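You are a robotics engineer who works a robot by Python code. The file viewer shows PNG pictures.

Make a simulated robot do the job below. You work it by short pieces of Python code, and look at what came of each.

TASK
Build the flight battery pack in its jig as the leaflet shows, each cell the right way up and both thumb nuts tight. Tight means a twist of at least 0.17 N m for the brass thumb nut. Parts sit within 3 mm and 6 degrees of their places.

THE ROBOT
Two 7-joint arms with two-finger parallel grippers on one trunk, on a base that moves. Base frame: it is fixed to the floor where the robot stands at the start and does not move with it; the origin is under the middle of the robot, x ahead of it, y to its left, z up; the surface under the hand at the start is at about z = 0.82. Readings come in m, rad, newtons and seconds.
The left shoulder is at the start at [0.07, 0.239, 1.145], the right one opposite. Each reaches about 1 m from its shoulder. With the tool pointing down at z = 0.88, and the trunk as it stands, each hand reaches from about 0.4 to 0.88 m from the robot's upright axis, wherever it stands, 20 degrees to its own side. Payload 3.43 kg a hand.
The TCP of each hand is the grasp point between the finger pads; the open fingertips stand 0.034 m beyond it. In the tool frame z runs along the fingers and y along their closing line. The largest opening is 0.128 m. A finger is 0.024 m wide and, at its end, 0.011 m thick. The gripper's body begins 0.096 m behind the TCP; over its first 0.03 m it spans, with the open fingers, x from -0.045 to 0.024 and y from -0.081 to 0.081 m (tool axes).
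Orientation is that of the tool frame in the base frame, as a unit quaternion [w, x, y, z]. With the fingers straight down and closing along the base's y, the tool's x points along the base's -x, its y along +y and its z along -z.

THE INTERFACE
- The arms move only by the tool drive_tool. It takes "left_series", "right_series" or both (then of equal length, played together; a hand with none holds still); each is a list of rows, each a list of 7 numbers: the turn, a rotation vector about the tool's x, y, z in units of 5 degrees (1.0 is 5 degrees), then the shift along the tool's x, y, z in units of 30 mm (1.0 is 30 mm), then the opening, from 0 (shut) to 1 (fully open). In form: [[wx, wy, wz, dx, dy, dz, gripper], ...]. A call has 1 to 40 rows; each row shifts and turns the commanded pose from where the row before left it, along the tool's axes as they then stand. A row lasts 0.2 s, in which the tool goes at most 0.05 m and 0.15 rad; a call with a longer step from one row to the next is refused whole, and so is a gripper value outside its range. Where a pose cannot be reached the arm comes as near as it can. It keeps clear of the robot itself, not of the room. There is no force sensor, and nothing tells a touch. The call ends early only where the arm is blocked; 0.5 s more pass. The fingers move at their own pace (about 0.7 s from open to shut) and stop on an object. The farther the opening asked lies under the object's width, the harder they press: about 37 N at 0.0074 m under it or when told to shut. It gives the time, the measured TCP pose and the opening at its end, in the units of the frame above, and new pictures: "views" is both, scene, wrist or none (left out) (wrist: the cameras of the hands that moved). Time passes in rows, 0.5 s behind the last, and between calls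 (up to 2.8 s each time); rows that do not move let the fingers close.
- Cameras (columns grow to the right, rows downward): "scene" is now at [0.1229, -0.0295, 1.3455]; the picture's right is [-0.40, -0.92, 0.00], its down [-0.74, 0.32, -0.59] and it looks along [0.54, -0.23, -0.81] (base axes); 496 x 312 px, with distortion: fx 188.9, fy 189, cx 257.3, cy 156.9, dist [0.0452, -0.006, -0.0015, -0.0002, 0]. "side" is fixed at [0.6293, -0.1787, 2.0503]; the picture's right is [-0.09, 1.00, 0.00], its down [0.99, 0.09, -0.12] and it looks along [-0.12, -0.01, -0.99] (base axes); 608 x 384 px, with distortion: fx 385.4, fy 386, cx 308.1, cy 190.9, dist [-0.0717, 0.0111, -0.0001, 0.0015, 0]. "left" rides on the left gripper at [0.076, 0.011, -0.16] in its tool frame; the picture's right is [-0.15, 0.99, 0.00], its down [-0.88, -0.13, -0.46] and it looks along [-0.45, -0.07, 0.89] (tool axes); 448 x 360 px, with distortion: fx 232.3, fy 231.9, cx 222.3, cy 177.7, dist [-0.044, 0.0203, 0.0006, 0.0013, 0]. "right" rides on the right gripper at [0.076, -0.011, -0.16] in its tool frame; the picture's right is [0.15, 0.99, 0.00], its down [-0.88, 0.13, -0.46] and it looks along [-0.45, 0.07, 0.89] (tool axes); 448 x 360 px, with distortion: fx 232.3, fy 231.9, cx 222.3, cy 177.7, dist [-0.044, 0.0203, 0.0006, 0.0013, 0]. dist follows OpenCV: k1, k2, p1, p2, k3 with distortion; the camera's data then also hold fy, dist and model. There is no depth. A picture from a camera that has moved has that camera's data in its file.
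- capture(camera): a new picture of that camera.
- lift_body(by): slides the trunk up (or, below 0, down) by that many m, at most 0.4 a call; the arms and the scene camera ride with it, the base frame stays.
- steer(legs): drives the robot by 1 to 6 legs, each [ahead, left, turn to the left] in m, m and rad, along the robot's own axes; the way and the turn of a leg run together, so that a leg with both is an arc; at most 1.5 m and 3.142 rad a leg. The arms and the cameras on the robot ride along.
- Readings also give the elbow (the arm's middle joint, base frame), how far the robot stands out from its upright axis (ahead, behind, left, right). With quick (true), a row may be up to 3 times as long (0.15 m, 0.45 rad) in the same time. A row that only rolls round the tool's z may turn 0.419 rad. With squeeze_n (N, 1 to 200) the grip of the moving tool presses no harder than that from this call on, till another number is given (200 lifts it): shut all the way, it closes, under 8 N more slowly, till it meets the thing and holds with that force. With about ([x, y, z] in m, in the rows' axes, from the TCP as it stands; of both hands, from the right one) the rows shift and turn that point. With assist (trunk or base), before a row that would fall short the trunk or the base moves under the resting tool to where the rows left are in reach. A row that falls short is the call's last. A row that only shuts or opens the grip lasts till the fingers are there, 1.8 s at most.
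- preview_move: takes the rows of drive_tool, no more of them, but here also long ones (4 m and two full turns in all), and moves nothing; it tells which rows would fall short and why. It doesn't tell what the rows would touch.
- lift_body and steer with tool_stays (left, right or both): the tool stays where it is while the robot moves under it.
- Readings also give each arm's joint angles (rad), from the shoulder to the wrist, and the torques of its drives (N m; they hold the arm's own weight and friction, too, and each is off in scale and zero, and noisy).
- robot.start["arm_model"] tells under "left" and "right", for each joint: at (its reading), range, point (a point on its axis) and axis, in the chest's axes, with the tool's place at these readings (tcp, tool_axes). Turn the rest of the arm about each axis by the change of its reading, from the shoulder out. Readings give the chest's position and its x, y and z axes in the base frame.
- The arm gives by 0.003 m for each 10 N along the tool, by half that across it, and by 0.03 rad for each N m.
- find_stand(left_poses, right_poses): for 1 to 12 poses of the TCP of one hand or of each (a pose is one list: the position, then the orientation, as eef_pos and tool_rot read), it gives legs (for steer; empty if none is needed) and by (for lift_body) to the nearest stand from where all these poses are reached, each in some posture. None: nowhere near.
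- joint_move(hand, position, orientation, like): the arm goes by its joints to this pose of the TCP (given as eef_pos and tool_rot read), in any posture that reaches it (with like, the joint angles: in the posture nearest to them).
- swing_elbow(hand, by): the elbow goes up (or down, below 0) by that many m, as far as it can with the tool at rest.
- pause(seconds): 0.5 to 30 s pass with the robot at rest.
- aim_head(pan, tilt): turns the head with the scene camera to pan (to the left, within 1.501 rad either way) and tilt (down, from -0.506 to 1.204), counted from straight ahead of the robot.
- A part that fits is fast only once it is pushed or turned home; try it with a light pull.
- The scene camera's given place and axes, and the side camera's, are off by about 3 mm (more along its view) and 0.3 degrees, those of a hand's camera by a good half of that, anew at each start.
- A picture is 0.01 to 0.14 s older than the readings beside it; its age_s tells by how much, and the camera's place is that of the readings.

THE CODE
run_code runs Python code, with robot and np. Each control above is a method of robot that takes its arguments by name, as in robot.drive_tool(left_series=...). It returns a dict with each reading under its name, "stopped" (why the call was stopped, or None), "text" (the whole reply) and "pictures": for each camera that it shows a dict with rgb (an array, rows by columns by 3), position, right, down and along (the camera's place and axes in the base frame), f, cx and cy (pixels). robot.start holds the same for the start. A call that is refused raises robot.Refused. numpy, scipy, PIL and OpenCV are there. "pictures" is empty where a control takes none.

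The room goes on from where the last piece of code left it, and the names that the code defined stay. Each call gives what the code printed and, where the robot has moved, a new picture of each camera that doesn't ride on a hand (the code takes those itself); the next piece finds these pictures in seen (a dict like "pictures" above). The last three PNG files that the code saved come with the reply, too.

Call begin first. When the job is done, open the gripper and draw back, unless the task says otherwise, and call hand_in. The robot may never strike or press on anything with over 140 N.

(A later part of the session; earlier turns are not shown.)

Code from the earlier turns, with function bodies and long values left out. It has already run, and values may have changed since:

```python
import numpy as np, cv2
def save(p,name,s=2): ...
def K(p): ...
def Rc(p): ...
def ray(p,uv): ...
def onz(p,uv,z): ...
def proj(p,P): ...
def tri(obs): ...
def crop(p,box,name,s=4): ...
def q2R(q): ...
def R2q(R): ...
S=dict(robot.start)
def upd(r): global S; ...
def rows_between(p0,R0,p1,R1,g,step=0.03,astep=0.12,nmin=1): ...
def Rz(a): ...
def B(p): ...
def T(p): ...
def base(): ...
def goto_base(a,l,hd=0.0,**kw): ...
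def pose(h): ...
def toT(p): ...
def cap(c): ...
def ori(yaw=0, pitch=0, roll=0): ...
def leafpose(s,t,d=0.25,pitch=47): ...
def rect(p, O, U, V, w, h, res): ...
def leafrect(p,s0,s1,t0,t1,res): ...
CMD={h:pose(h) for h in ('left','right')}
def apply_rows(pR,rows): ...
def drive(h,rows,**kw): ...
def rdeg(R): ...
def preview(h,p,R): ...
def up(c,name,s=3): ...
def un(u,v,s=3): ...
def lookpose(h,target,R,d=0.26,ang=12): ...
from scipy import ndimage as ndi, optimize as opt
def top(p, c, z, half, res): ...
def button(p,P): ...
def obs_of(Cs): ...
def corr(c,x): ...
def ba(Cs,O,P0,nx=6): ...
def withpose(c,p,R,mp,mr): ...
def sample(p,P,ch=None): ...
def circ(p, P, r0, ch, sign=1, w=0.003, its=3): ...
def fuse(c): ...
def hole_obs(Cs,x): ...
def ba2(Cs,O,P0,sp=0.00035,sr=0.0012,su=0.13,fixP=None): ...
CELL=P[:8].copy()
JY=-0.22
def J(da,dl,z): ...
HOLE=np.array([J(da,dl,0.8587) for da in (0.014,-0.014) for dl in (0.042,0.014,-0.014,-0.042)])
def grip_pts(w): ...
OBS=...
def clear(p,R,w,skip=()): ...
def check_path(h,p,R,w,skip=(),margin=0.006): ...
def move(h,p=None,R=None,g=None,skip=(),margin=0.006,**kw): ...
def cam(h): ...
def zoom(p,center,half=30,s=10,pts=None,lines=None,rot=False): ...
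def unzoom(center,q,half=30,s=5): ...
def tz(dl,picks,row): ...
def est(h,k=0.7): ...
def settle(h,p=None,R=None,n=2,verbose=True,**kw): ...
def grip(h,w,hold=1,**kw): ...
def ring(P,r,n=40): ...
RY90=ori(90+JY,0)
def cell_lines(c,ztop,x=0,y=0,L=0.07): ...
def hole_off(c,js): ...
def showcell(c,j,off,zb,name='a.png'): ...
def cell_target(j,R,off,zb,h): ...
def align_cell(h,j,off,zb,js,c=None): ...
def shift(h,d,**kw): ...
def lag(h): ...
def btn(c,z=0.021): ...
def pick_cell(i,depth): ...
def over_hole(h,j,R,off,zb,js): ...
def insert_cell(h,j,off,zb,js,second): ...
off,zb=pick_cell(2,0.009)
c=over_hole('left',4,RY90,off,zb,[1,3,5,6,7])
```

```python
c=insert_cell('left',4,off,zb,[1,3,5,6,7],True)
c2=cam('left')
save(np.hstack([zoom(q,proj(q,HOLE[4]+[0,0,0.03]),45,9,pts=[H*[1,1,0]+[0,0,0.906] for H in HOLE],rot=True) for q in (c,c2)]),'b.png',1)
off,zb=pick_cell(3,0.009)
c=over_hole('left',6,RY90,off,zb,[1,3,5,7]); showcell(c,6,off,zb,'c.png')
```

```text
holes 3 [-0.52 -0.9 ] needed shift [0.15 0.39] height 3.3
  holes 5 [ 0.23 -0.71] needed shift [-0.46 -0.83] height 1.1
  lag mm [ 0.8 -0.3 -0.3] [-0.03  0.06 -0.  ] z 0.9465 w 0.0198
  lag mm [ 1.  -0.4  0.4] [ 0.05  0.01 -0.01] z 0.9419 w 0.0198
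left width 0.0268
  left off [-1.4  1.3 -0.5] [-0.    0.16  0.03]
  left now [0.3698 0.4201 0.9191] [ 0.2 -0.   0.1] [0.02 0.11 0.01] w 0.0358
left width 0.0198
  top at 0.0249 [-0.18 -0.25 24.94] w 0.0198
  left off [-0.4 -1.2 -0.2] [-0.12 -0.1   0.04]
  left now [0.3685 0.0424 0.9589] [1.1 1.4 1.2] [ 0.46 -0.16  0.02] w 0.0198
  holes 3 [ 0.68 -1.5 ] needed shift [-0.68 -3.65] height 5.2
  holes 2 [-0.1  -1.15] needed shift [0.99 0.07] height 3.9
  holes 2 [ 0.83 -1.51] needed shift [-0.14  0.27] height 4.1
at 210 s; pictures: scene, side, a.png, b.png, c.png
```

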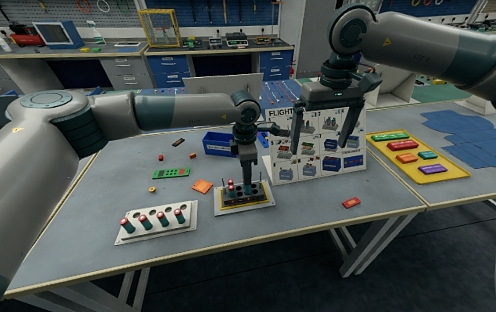

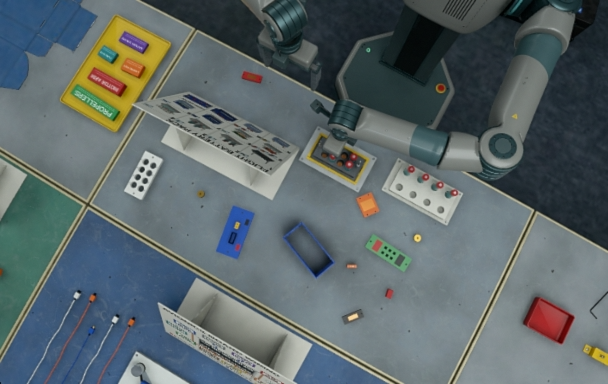

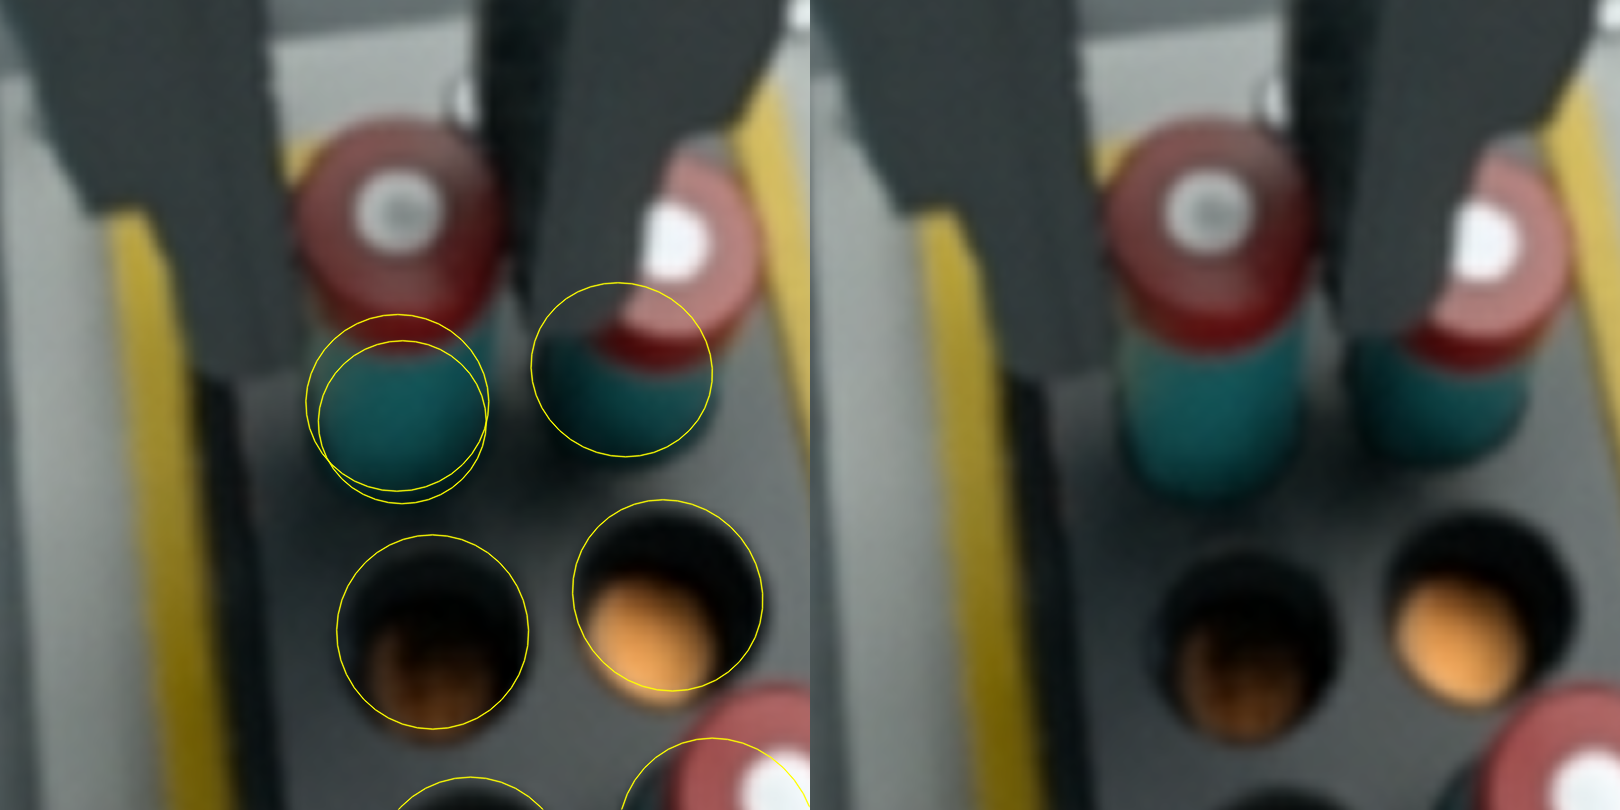

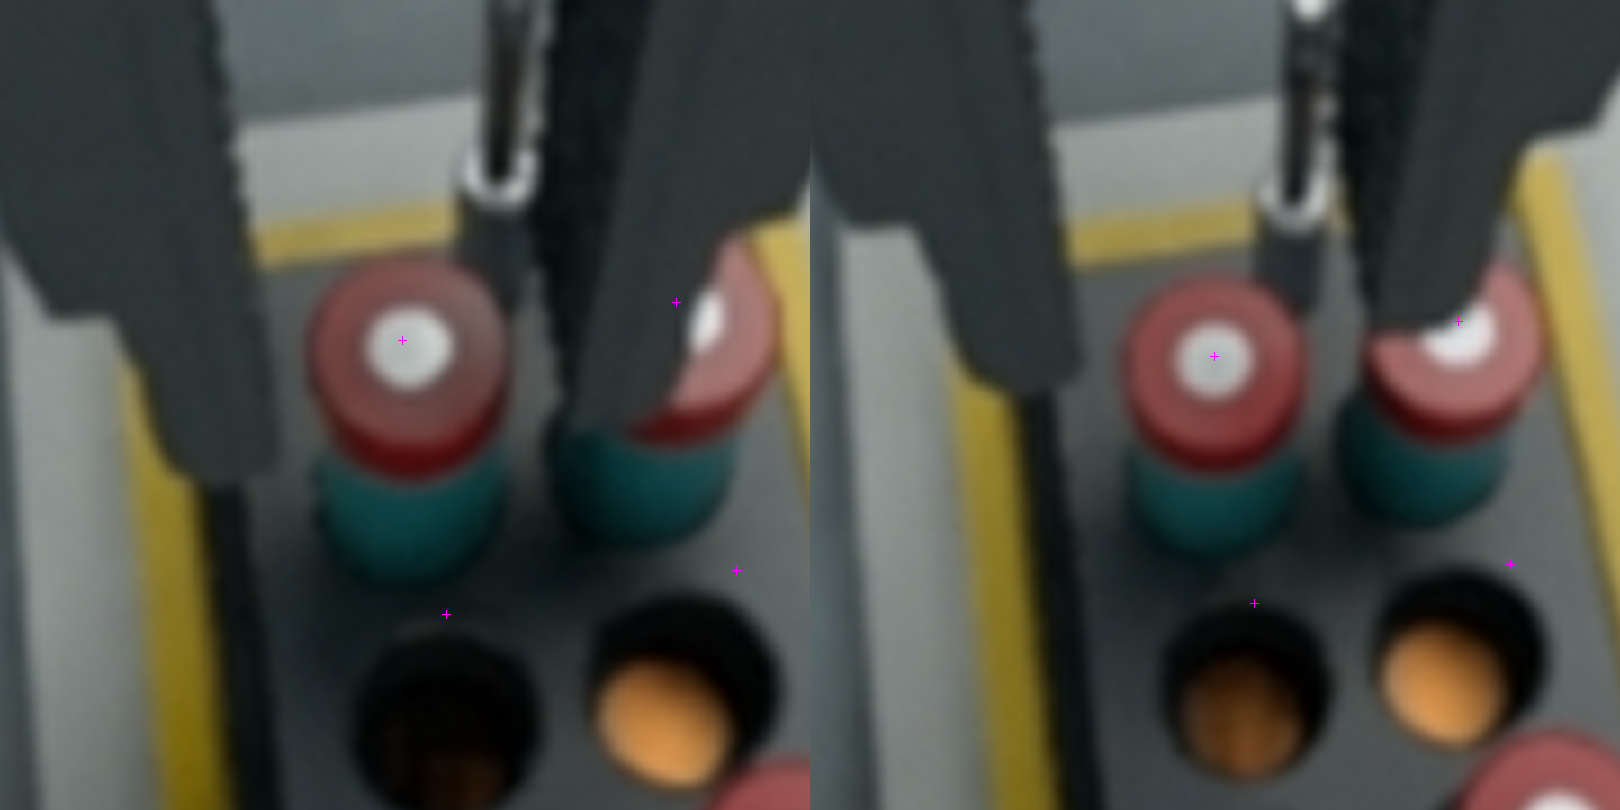

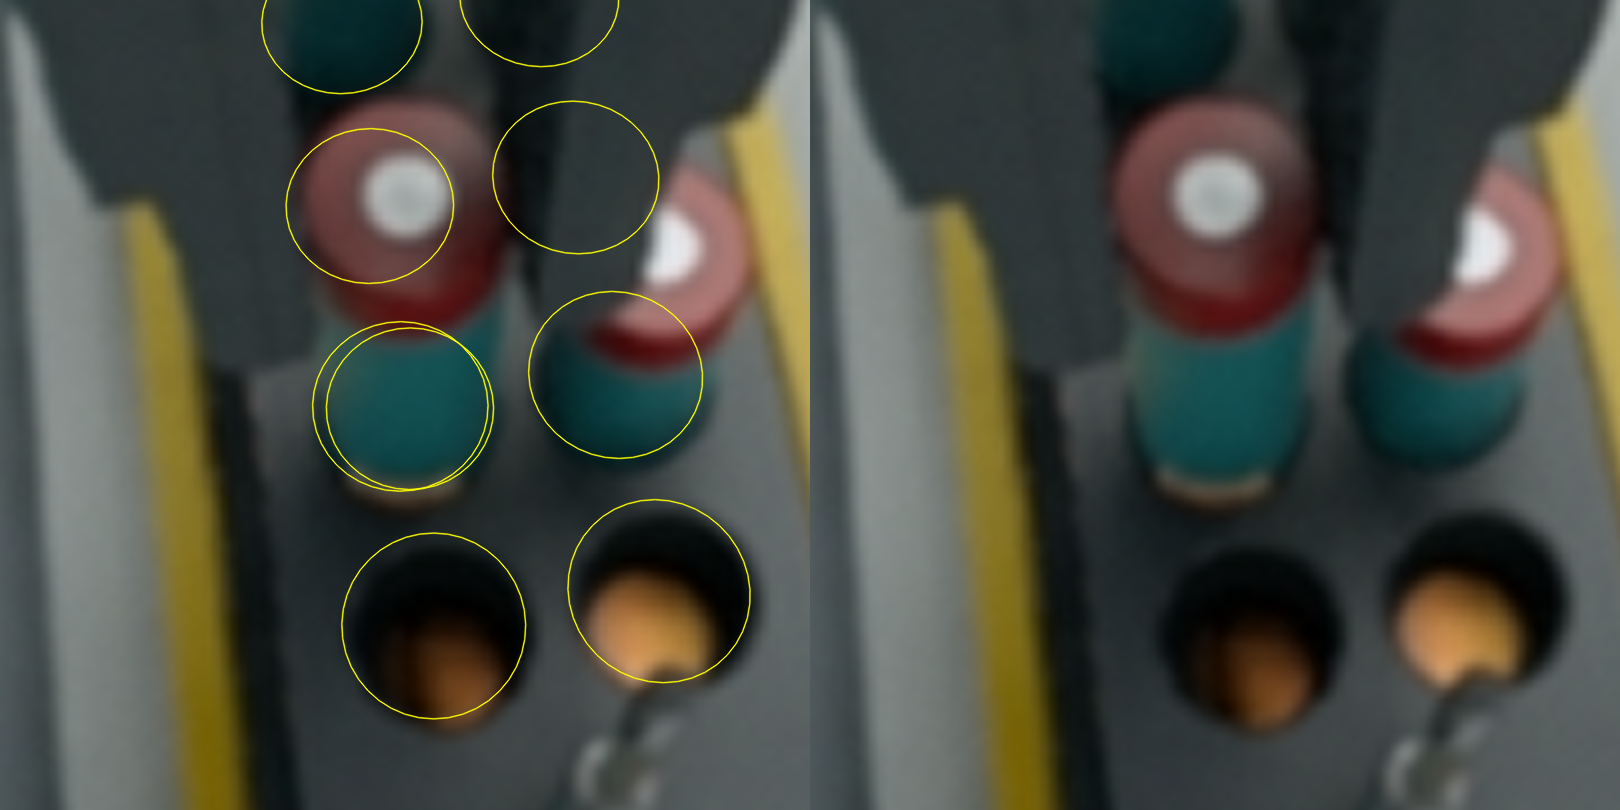

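```python
def bottom_off(c,off,zb,red=False):
    im=c['rgb'].astype(np.float32); ch=(im[...,0]-im[...,1]) if red else (im[...,1]+im[...,2])/2-im[...,0]
    th=np.radians(np.linspace(-60,60,13)); rs=np.linspace(0.006,0.015,46); E=[]
    for t in th:
        P=c['tcp']+np.c_[off[0]+rs*np.cos(t),off[1]+rs*np.sin(t),0*rs+zb]@c['Rt'].T
        v=sample(c,P,ch); g=-ndi.gaussian_filter1d(v,2,order=1,mode='nearest'); w=np.clip(g-0.6*g.max(),0,None); E.append((w*rs).sum()/w.sum())
    s=np.linalg.lstsq(np.c_[np.cos(th),np.sin(th)],np.array(E)-0.0100,rcond=None)[0]
    print('  edge',np.round(np.array(E)*1000,1),np.round(s*1000,2)); return s
c=cam('left'); s=bottom_off(c,off,zb); off=off+[s[0],0]
c=insert_cell('left',6,off,zb,[3,7],True)
move('left',CMD['left'][0]+[0,0,0.02]); c2=cam('left')
save(np.hstack([zoom(q,proj(q,HOLE[6]+[0,0,0.03]),60,7,pts=[H*[1,1,0]+[0,0,0.906] for H in HOLE],rot=True) for q in (c,c2)]),'b.png',1)
```

```text
edge [10.2 10.3 10.3  9.8  9.3  9.3  9.3  9.4  9.4  9.6  9.6  9.7 10.2] [-0.43 -0.22]
  holes 1 [ 0.74 -1.29] needed shift [-0.21  0.03] height 4.1
  holes 2 [ 0.8  -1.69] needed shift [-0.41 -0.61] height 2.5
  lag mm [ 1.1  2.5 -0. ] [0.2  0.04 0.03] z 0.9476 w 0.0198
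  lag mm [ 0.6  3.1 -0.3] [0.16 0.2  0.01] z 0.9412 w 0.0198
left width 0.0266
left at [0.3666 0.0395 0.991 ] err mm [-0.6  2.2 -0.5] deg [ 0.25 -0.03  0.14] w 0.0266
at 217 s; pictures: scene, side, a.png, b.png
```

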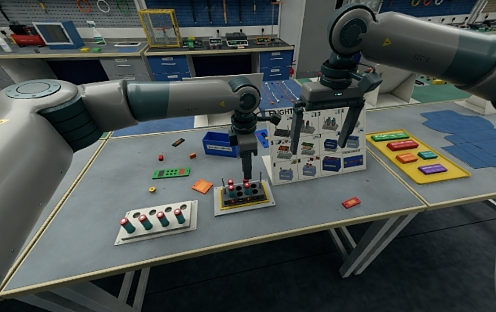

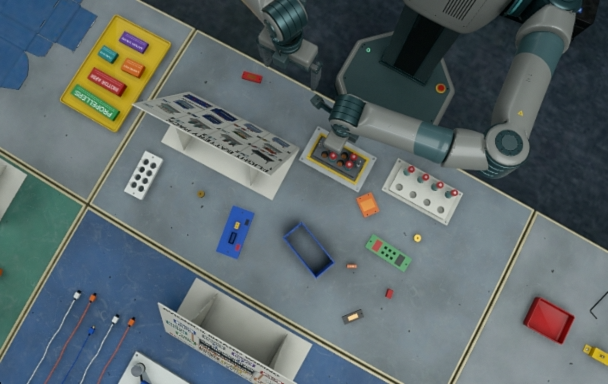

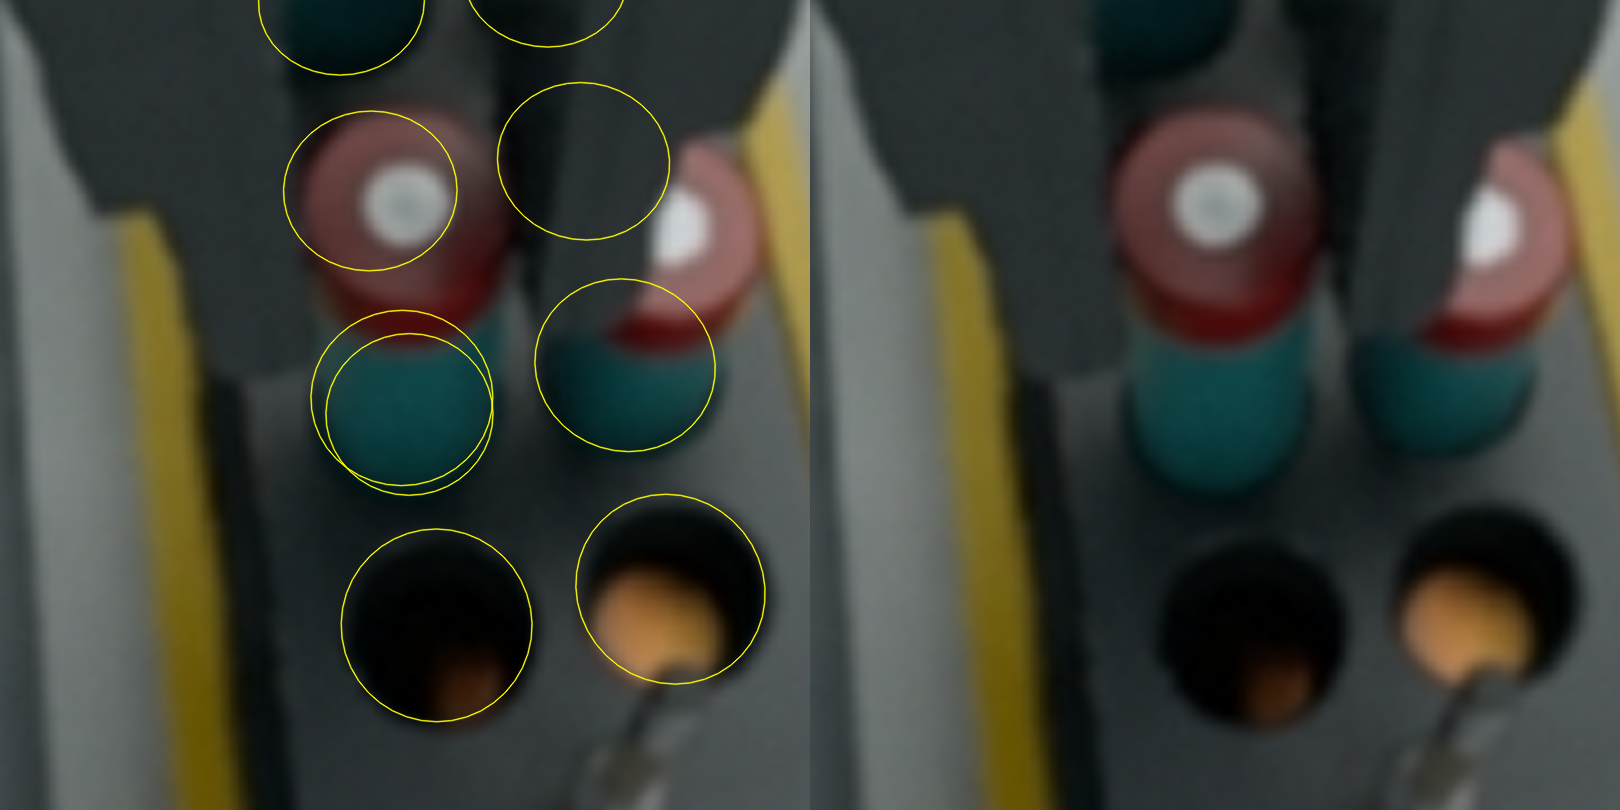

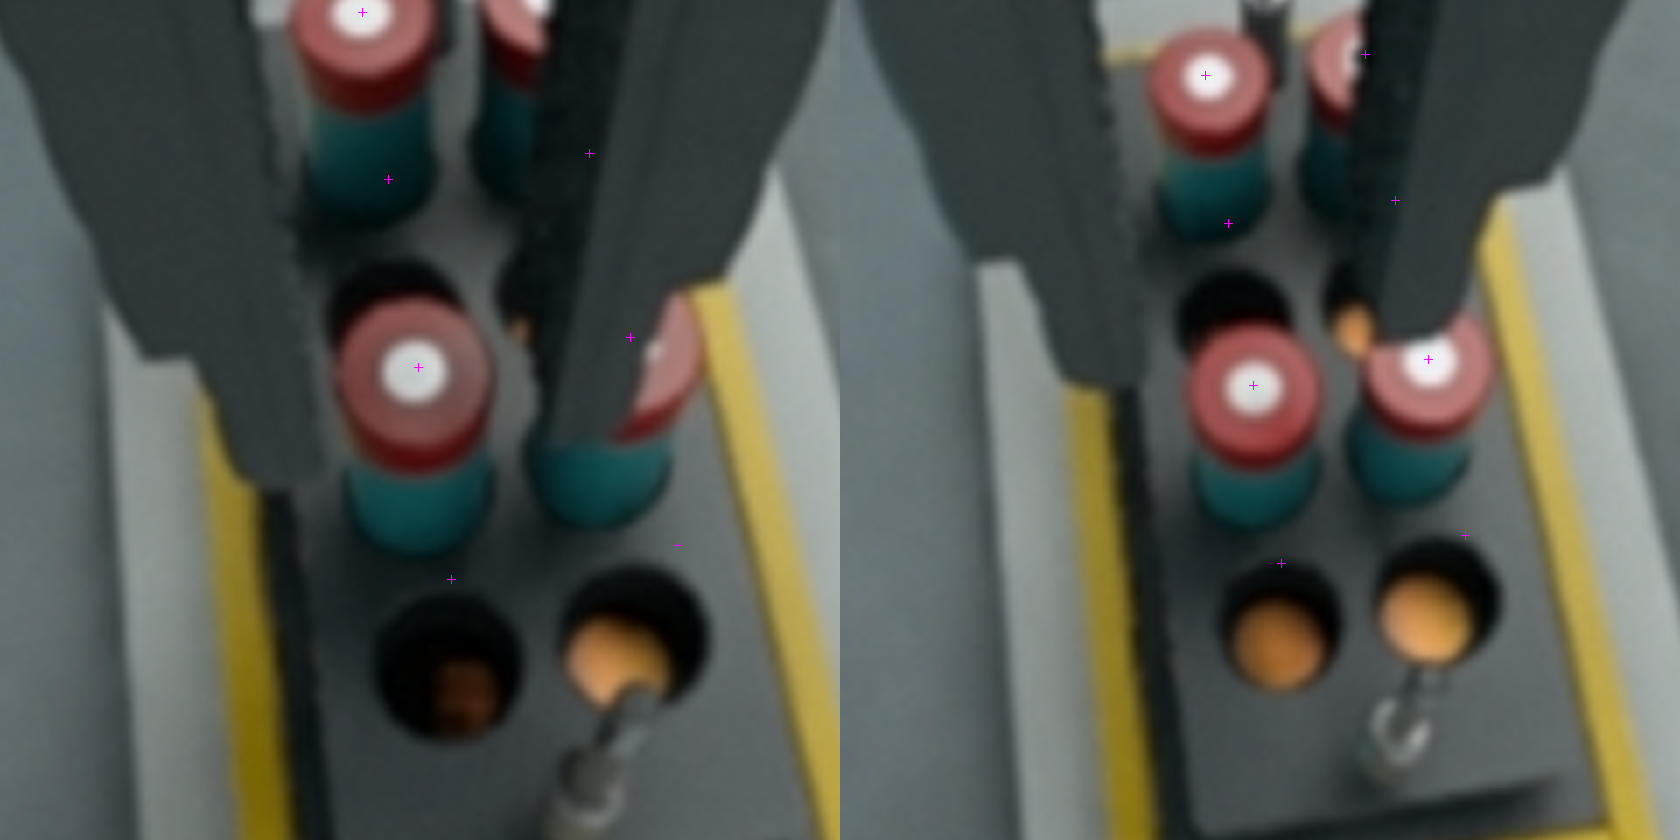

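```python
off,zb=pick_cell(4,0.018)
RLH=np.array([[0,0,1.],[-1,0,0],[0,-1,0]]).T   # x up, y -a, z -l
RRH=np.array([[0,0,1.],[1,0,0],[0,1,0]]).T
print(np.linalg.det(RLH),np.linalg.det(RRH))
HO=np.array([0.33,0.13,1.12])   # the cell's free end
pL=HO-RLH@[0,0,zb]; pR=HO-RRH@[0,0,0.034+0.05]
preview('left',pL,RLH); preview('right',pR,RRH)
print(S['left_joint angles'],S['right_joint angles'])
```

```text
left off [ 0.5  0.9 -0.8] [0.35 0.11 0.02]
  left now [0.3141 0.2702 0.9106] [ 0.1 -0.1  0.6] [-0.28 -0.16 -0.01] w 0.0359
left width 0.0196
  top at 0.016 None w 0.0196
1.0 1.0
every row is in reach
every row is in reach
[1.751, 0.688, -1.623, 2.04, -1.422, 1.557, -0.223] [1.84, 0.881, -1.47, 2.025, -1.279, 1.77, -1.965]
at 227 s; pictures: scene, side
```

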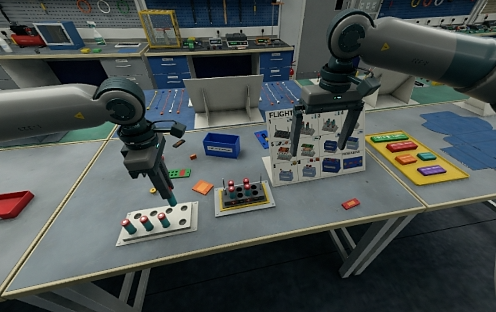

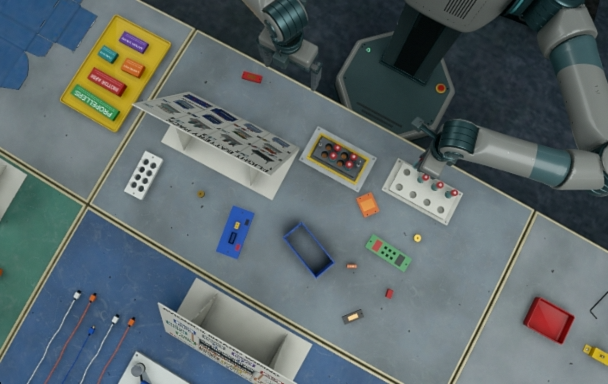

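```python
move('left',pL,RLH); move('right',pR,RRH,g=0.04/0.128)
cl=settle('left',pL,RLH,n=1); cr=settle('right',pR,RRH,n=1); cl=cam('left')
print(S['left_joint angles'],S['right_joint angles'],S['left_elbow'],S['right_elbow'])
def both_view(cl,cr,off,zb):
    L=[cl['tcp']+ring([off[0],off[1],z],0.0105)@cl['Rt'].T for z in (zb-0.069,zb)]
    Pe=cl['tcp']+cl['Rt']@[off[0],off[1],zb]
    return np.hstack([zoom(q,proj(q,Pe),50,8,lines=L) for q in (cl,cr)])
save(both_view(cl,cr,off,zb),'a.png',1); save(np.hstack([cl['rgb'],cr['rgb']]),'b.png',2)
```

```text
left at [0.329  0.2179 1.1199] err mm [-1.   1.8 -0.1] deg [-0.38  0.15 -0.13] w 0.0196
right at [0.329  0.0462 1.1213] err mm [-1.   0.2  1.3] deg [-0.27 -0.12 -0.17] w 0.0403
  left off [-0.6  1.9  0.1] [-0.26  0.2  -0.2 ]
  left now [0.3306 0.2157 1.1202] [ 0.6 -0.3  0.2] [-0.34 -0.27 -0.09] w 0.0196
  right off [-1.6 -0.3  0.8] [-0.22 -0.11 -0.19]
  right now [0.3298 0.047  1.1194] [-0.2  1.  -0.6] [ 0.22 -0.17 -0.03] w 0.0403
[0.962, 0.963, -0.972, 1.951, -0.494, 0.731, -1.297] [1.178, 0.929, -1.271, 1.977, -0.328, 0.572, -1.449] [0.3586, 0.5904, 1.0644] [-0.0798, -0.464, 1.1035]
at 237 s; pictures: scene, side, a.png, b.png
```

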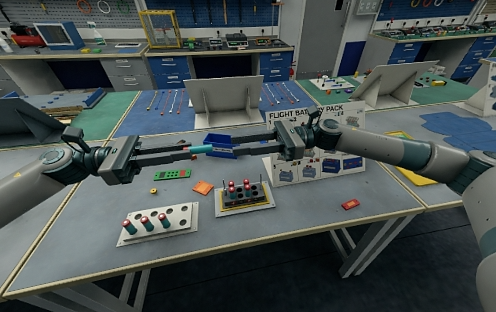

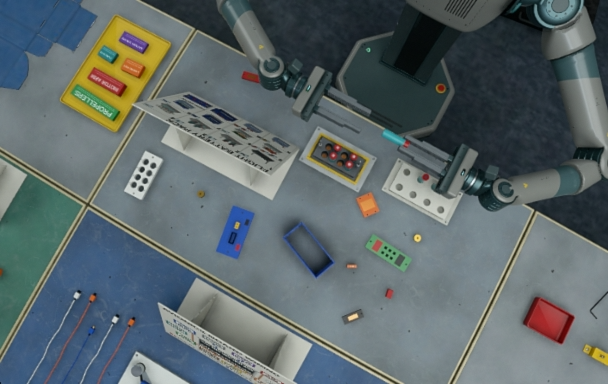

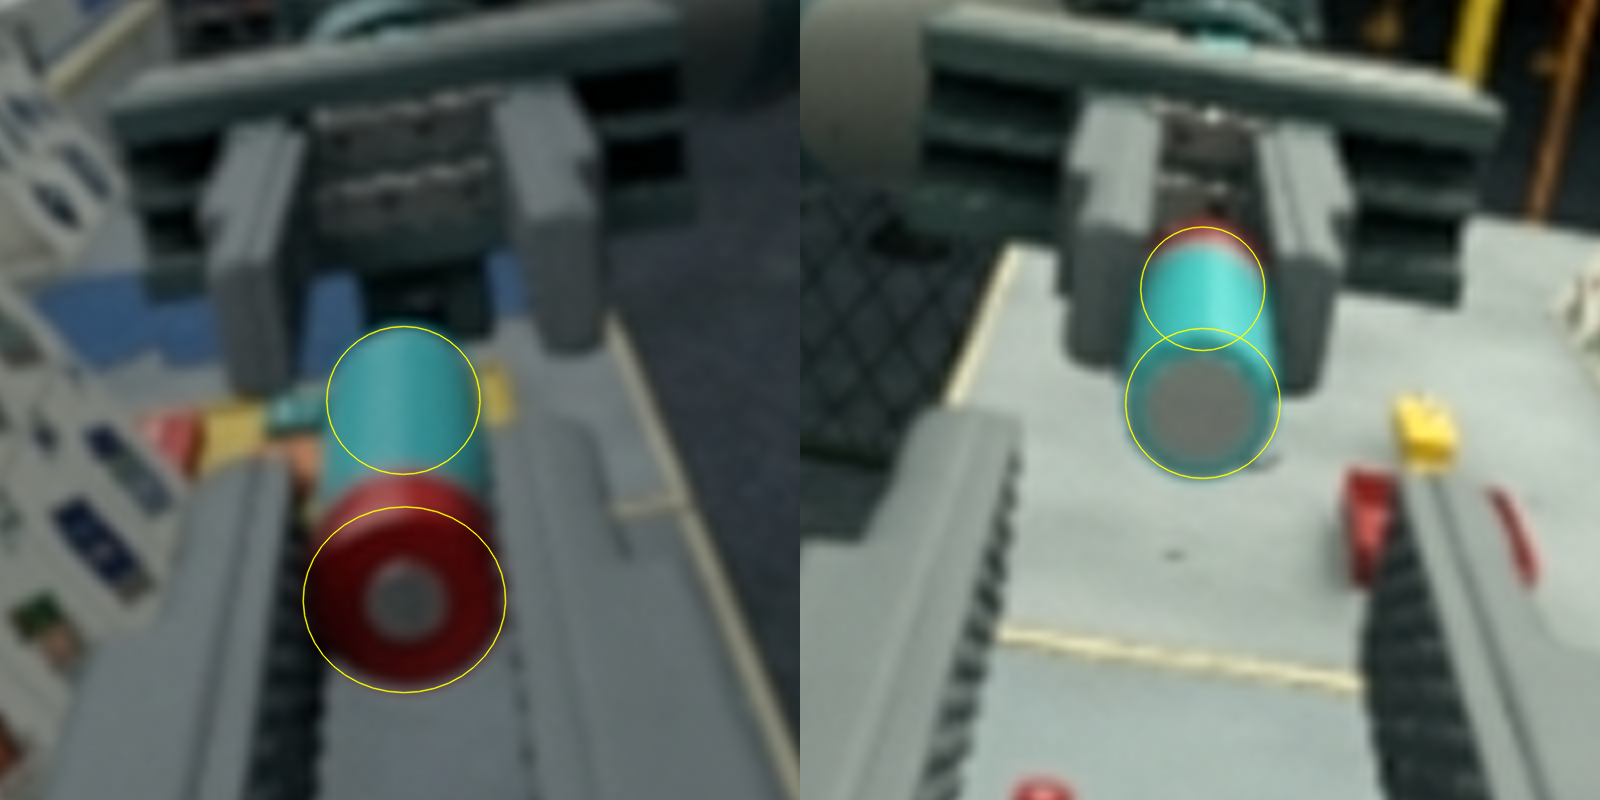

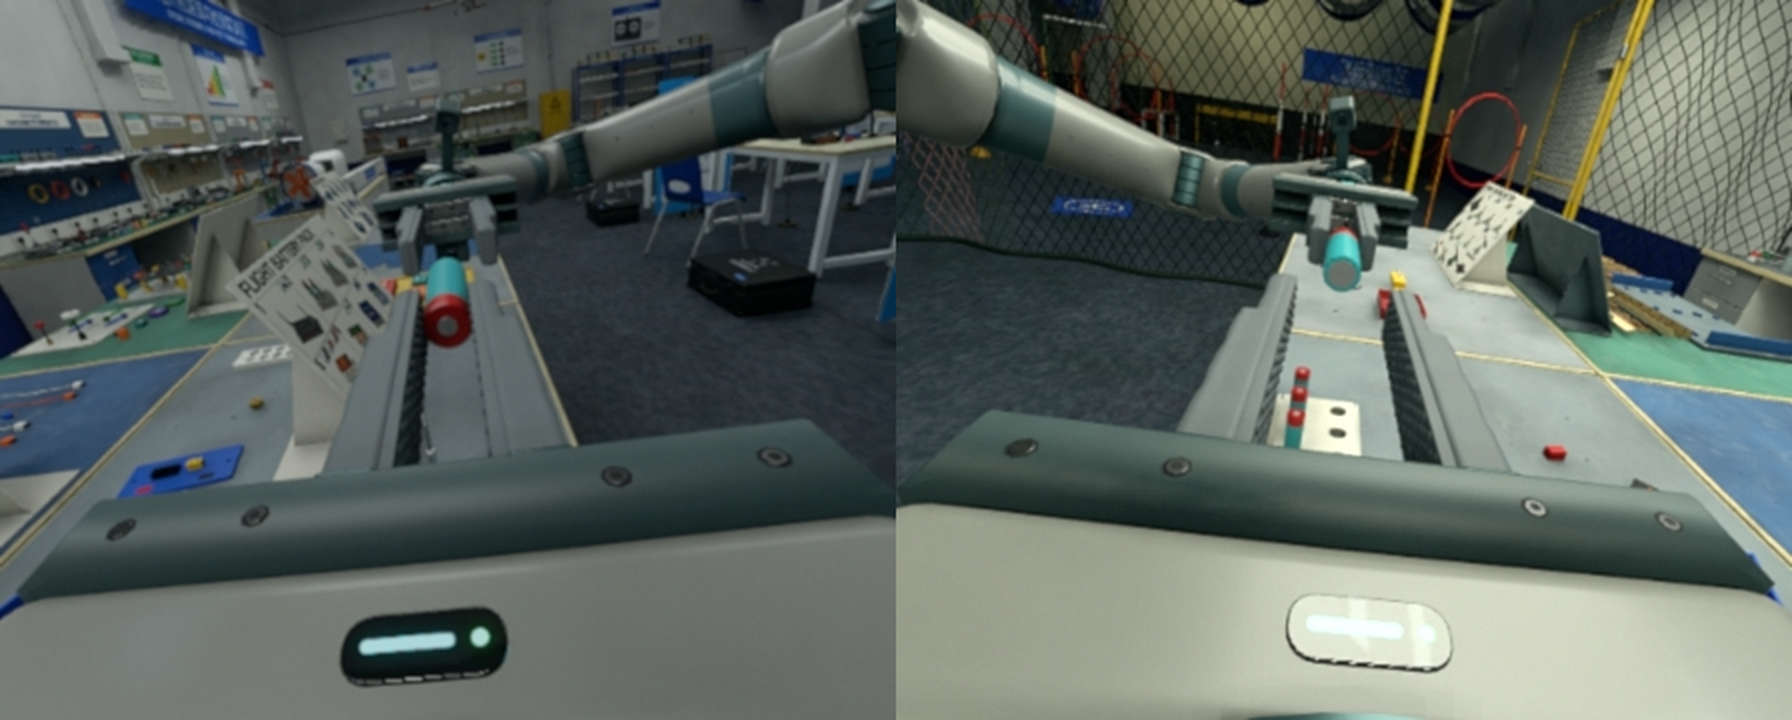

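```python
def handover(off,zb,depth):
    cl=cam('left'); Pe=0.6*(cl['tcp']+cl['Rt']@[off[0],off[1],zb])+0.4*HO
    p=Pe-RRH@[0,0,0.034-depth]
    move('right',p-RRH@[0,0,0.02],RRH,quiet=True,step=0.015)
    cr=settle('right',p,RRH,n=2,step=0.008)
    grip('right',0,hold=2,squeeze_n=30); cr=cam('right'); cl=cam('left')
    assert 0.017<S['right_gripper_width']<0.022
    Pe=cl['tcp']+cl['Rt']@[off[0],off[1],zb]; q=cr['Rt'].T@(Pe-cr['tcp']); print('  end in right tool',q)
    grip('left',0.036,hold=2); shift('left',[0,0.07,0],step=0.015)
    cr=cam('right'); cl=cam('left'); zt=0.5*(q[2]+0.034-depth)
    L=[cr['tcp']+ring([0,0,z],0.0105)@cr['Rt'].T for z in (zt,zt+0.069)]
    save(np.hstack([zoom(k,proj(k,cr['tcp']+cr['Rt']@[0,0,0.06]),40,9,lines=L) for k in (cl,cr)]),'h.png',1)
    Pb=cr['tcp']+cr['Rt']@[0,0,zt+0.07]
    return zt+0.07,cl,cr
zb2,cl,cr=handover(off,zb,0.012)
s=bottom_off(cr,np.zeros(2),zb2-0.001,red=True)
```

```text
right off [ 0.7  1.7 -0.8] [ 0.2  -0.11 -0.06]
  right off [-0.1 -1.  -0.1] [ 0.18 -0.17 -0.18]
  right now [0.3317 0.1076 1.1206] [ 1.3 -0.4  0.5] [-0.3  -0.04  0.39] w 0.0403
right width 0.02
  end in right tool [0.0002 0.0009 0.0238]
left width 0.0359
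  edge [10.7 10.7 10.7 11.  10.8 10.8 10.9 11.1 11.2 11.2 11.4 11.6 11.9] [1.27 0.59]
at 246 s; pictures: scene, side, h.png
```

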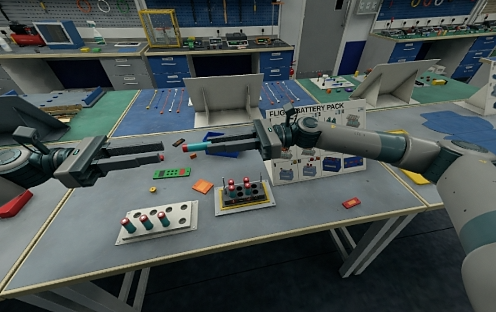

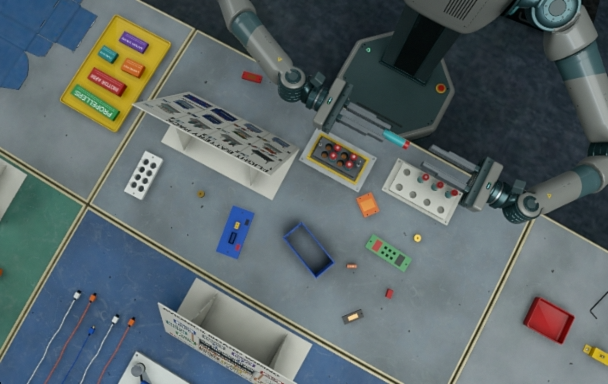

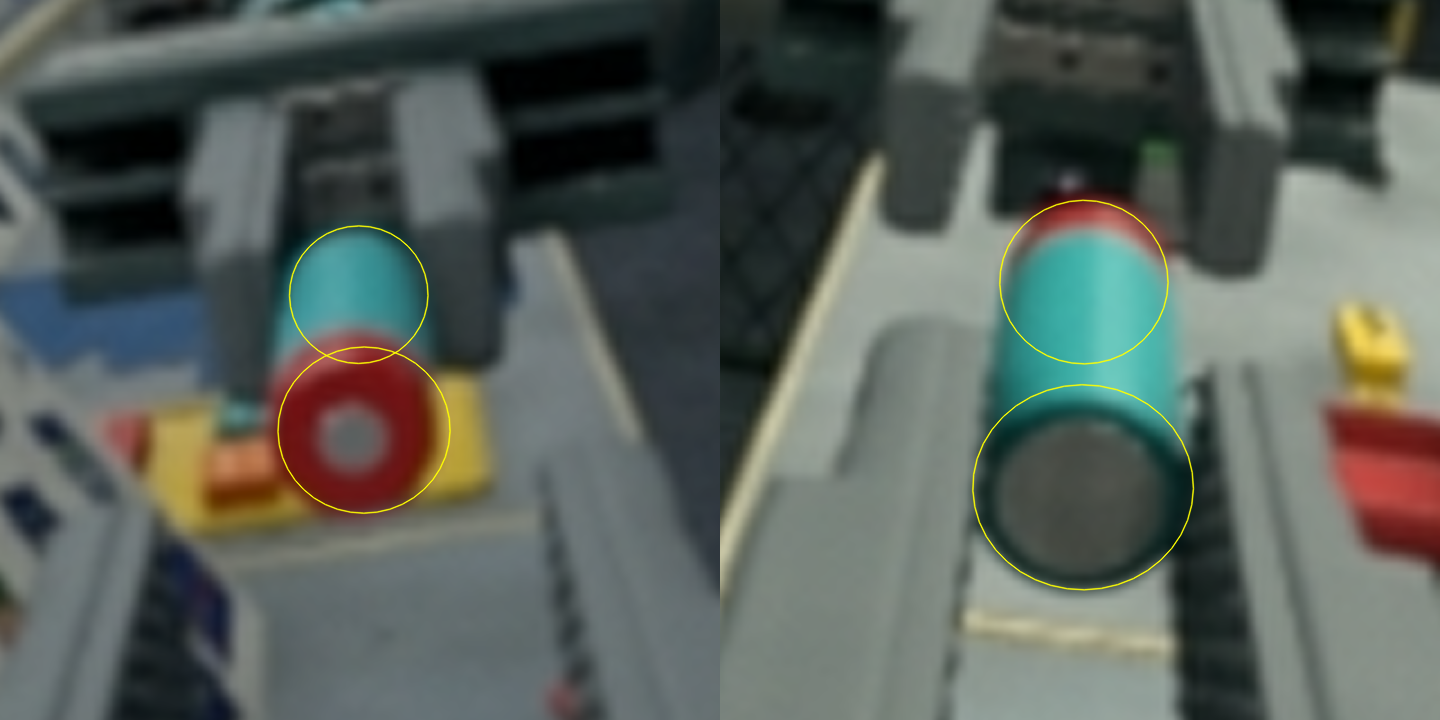

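```python
RY0=ori(JY,0); zb=zb2
move('left',[0.32,0.33,1.05],RY90)
move('right',[0.36,0.07,1.08],RY0)
c=cam('right'); s=bottom_off(c,np.zeros(2),zb-0.001,red=True)
off=np.array([0.0005,0.0005])
c=over_hole('right',1,RY0,off,zb,[3,5,7]); showcell(c,1,off,zb); s=bottom_off(c,off,zb-0.001,red=True)
```

```text
left at [0.3203 0.3286 1.0481] err mm [ 0.3 -1.4 -1.9] deg [ 0.   -0.41  0.14] w 0.0359
right at [0.3603 0.0703 1.0802] err mm [0.3 0.3 0.2] deg [-0.3   0.29  0.32] w 0.02
code30:7: RuntimeWarning: invalid value encountered in scalar divide
  v=sample(c,P,ch); g=-ndi.gaussian_filter1d(v,2,order=1,mode='nearest'); w=np.clip(g-0.6*g.max(),0,None); E.append((w*rs).sum()/w.sum())
  edge [11.2 11.  10.6 10.5 10.4 10.3 10.4 10.4 10.7 11.  10.5  nan  nan] [nan nan]
  right off [ 0.4 -1.9 -0.8] [ 0.09 -0.12 -0.16]
  right now [0.3963 0.0696 0.9557] [0.1 1.  0.1] [ 0.11 -0.05  0.29] w 0.02
  holes 2 [ 0.43 -0.09] needed shift [ 0.26 -1.29] height 4.1
  holes 1 [ 0.82 -0.69] needed shift [-0.06 -0.49] height 4.6
  holes 2 [ 0.96 -0.43] needed shift [ 0.07 -0.21] height 4.5
  edge [10.8 11.5 12.3 12.4 12.5 12.3 12.5 12.6 12.4 12.1 11.7 11.5 11.4] [2.52 0.01]
at 260 s; pictures: scene, side, a.png
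```

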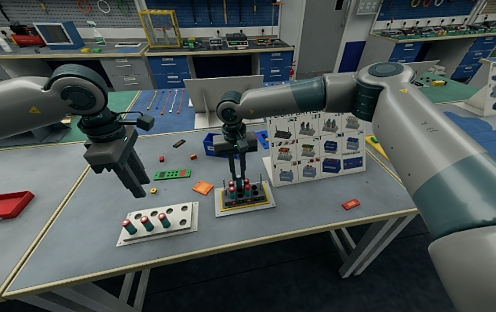

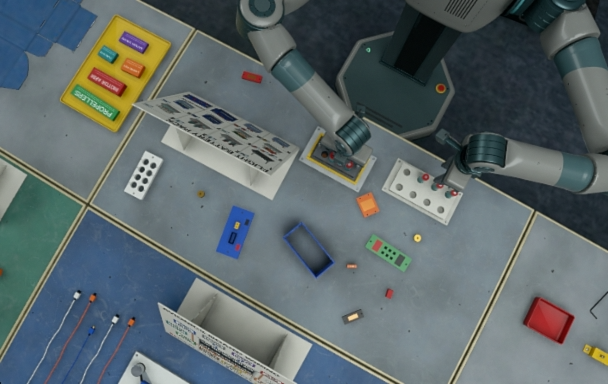

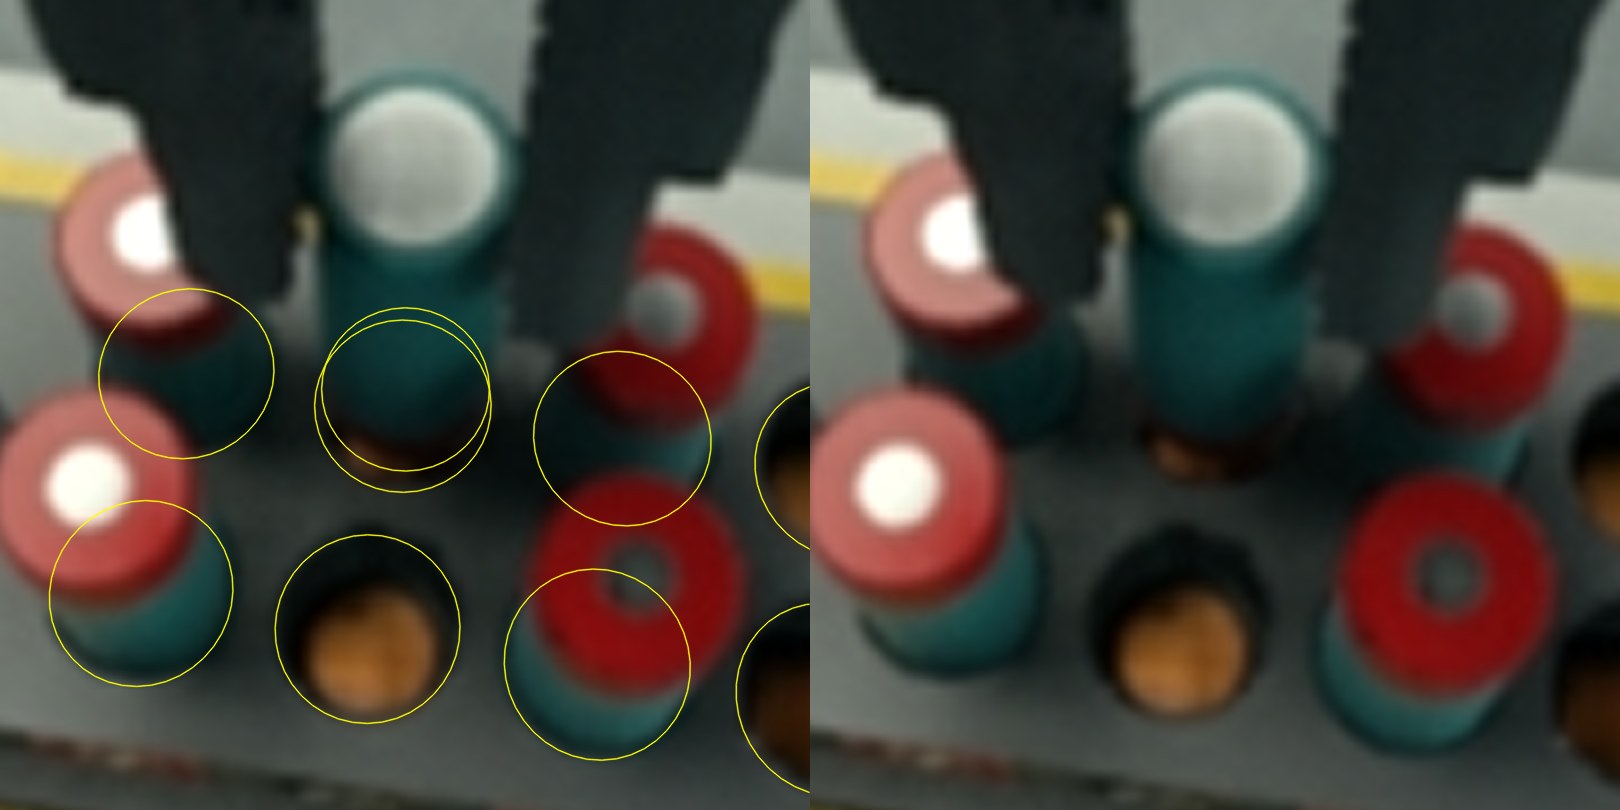

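```python
def bright(im,g=0.6): return (255*(im/255.)**g).astype(np.uint8)
def showcell(c,j,off,zb,name='a.png'):
    Pb=c['tcp']+c['Rt']@[off[0],off[1],zb]; q=dict(c); q['rgb']=bright(c['rgb'])
    a=zoom(q,proj(c,HOLE[j]),40,7,lines=[ring(Pb,0.0105)]+[ring(H,0.0112) for H in HOLE],rot=True); b=zoom(q,proj(c,HOLE[j]),40,7,rot=True)
    save(np.hstack([a,b]),name,1)
off=np.array([0.0002,0.0003])
c=insert_cell('right',1,off,zb,[3,5,7],True)
move('right',CMD['right'][0]+[0,0,0.02]); c2=cam('right')
save(np.hstack([zoom(q,proj(q,HOLE[1]+[0,0,0.03]),50,6,pts=[H*[1,1,0]+[0,0,0.906] for H in HOLE],rot=True) for q in (c,c2)]),'b.png',1)
```

```text
holes 2 [ 0.93 -0.47] needed shift [-0.26 -0.05] height 4.5
  holes 2 [ 0.43 -0.71] needed shift [0.66 0.03] height 2.3
  lag mm [-0.5  1.2  0.8] [0.11 0.1  0.35] z 0.9464 w 0.02
  lag mm [-0.2  1.2  1.7] [ 0.1  -0.    0.37] z 0.9432 w 0.02
right width 0.0268
right at [0.3947 0.0687 0.9922] err mm [-2.   1.9  0.7] deg [0.11 0.02 0.32] w 0.0268
at 266 s; pictures: scene, side, a.png, b.png
```

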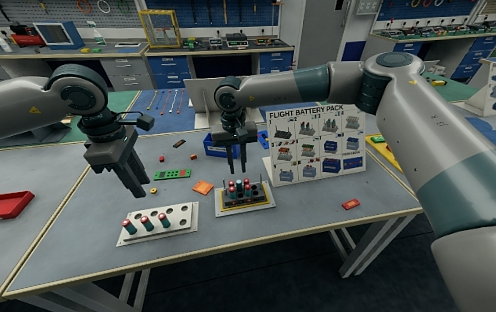

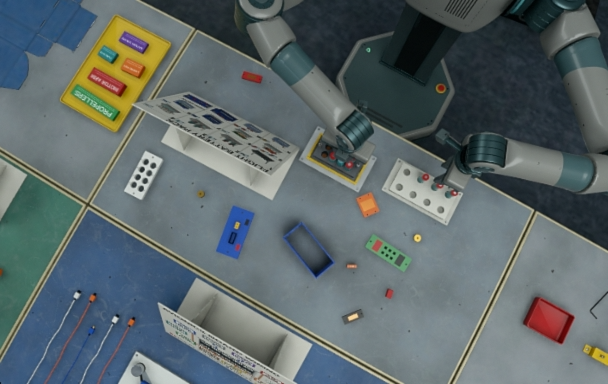

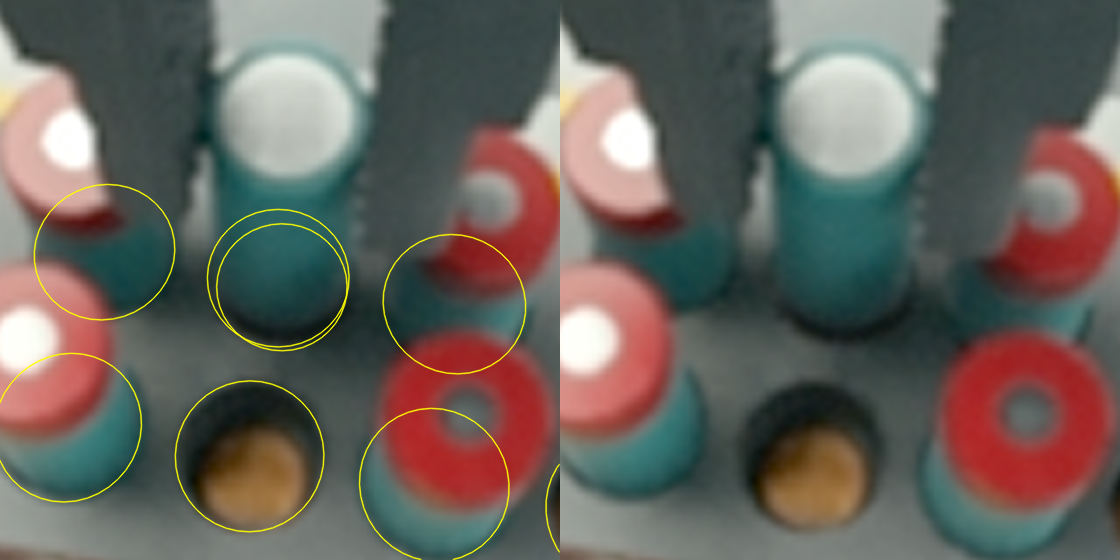

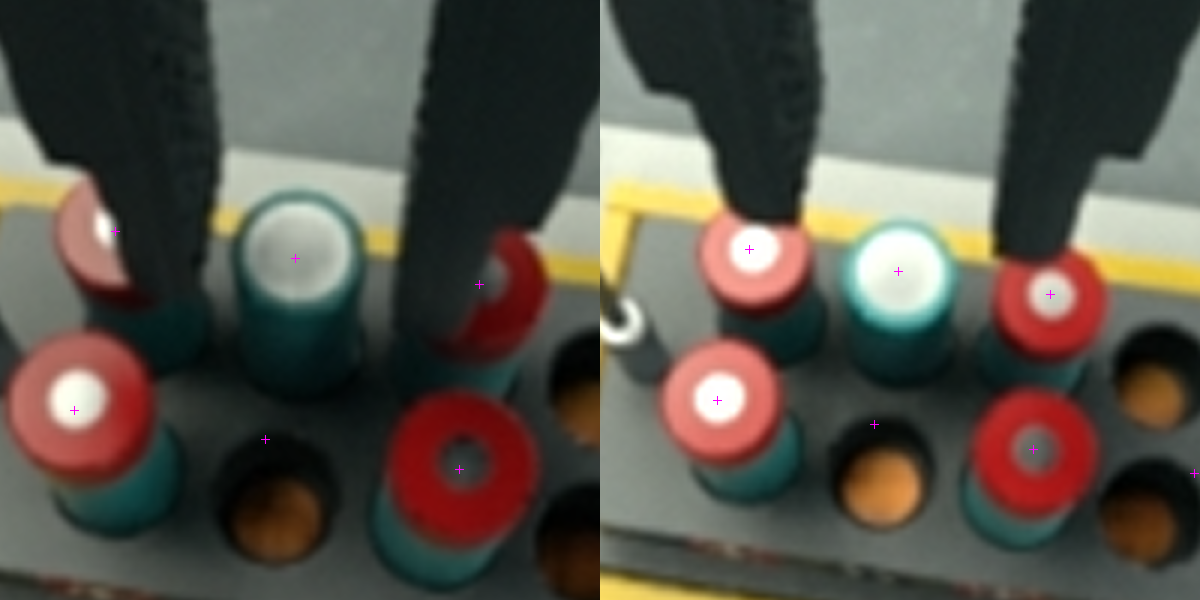

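```python
def flip_cell(i,depth,Rend):
    move('right',[0.34,0.03,1.09],CMD['right'][1],quiet=True)
    move('right',HO-RRH@[0,0,0.084],RRH,g=0.04/0.128,quiet=True)
    off,zb=pick_cell(i,0.018)
    pL=HO-RLH@[0,0,zb]; move('left',pL+[0,0.04,0],RLH,quiet=True); settle('left',pL,RLH,n=2); est('right')
    zb2,cl,cr=handover(off,zb,depth)
    s=bottom_off(cr,np.zeros(2),zb2-0.001,red=True)
    move('left',[0.32,0.33,1.05],RY90,quiet=True)
    move('right',[0.36,0.07,1.08],RY0,quiet=True)
    c=cam('right'); s2=bottom_off(c,np.zeros(2),zb2-0.001,red=True)
    return zb2,s,s2,c
def bottom_off(c,off,zb,red=False):
    im=c['rgb'].astype(np.float32); ch=(im[...,0]-im[...,1]) if red else (im[...,1]+im[...,2])/2-im[...,0]
    th=np.radians(np.linspace(-60,60,13)); rs=np.linspace(0.006,0.015,46); E=[]
    for t in th:
        P=c['tcp']+np.c_[off[0]+rs*np.cos(t),off[1]+rs*np.sin(t),0*rs+zb]@c['Rt'].T
        v=sample(c,P,ch); g=-ndi.gaussian_filter1d(v,2,order=1,mode='nearest'); w=np.clip(g-0.6*g.max(),0,None); E.append((w*rs).sum()/w.sum() if w.sum()>0 else np.nan)
    E=np.array(E); ok=np.isfinite(E)
    s=np.linalg.lstsq(np.c_[np.cos(th),np.sin(th)][ok],E[ok]-(0.0104 if red else 0.0100),rcond=None)[0]
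    print('  edge',np.round(E*1000,1),np.round(s*1000,2)); return s
zb,s,s2,c=flip_cell(5,0.011,RY0)
off=np.array([s2[0],0.0003])
c=over_hole('right',5,RY0,off,zb,[3,7]); showcell(c,5,off,zb)
```

```text
left off [0.9 0.6 1.4] [ 0.04 -0.38  0.15]
  left now [0.3143 0.3213 0.9091] [ 0.1  1.  -0.9] [-0.4   0.33  0.11] w 0.0359
left width 0.0198
  top at 0.0152 [-0.08 -0.29 15.18] w 0.0198
  left off [-3.3  2.6 -1.6] [-0.23  0.45 -0.3 ]
  left off [ 0.8 -1.1 -0.3] [-0.25 -0.01  0.09]
  left now [0.3305 0.2151 1.1199] [ 0.5 -0.1 -0.1] [ 0.17 -0.04  0.23] w 0.0198
  right off [ 0.6 -0.8  0.1] [ 0.01 -0.12 -0.13]
  right off [ 0.1  0.8 -0.3] [-0.03 -0.05  0.34]
  right now [0.3301 0.1071 1.1198] [-0.6  0.2  0. ] [-0.03 -0.02 -0.03] w 0.0399
right width 0.0198
  end in right tool [-0.0007  0.0008  0.0221]
left width 0.0357
  edge [11.2 11.2 11.1 11.1 10.9 10.7 10.7 10.7 10.7 10.6 10.6 10.8 11.1] [ 0.53 -0.23]
  edge [11.1 11.1 10.8 10.9 10.5 10.4 10.4 10.3 10.5 10.2  9.8  nan  nan] [ 0.04 -0.72]
  right off [ 0.5  0.7 -1.9] [-0.24 -0.16  0.32]
  right now [0.3675 0.0679 0.9567] [-0.2 -1.   1.5] [ 0.4   0.01 -0.09] w 0.0198
  holes 2 [ 0.41 -0.61] needed shift [ 0.68 -0.27] height 5.5
  holes 2 [ 0.6  -0.51] needed shift [-0.46  0.12] height 5.0
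  holes 1 [ 0.75 -0.51] needed shift [-0.38  0.1 ] height 4.9
at 309 s; pictures: scene, side, h.png, a.png
```

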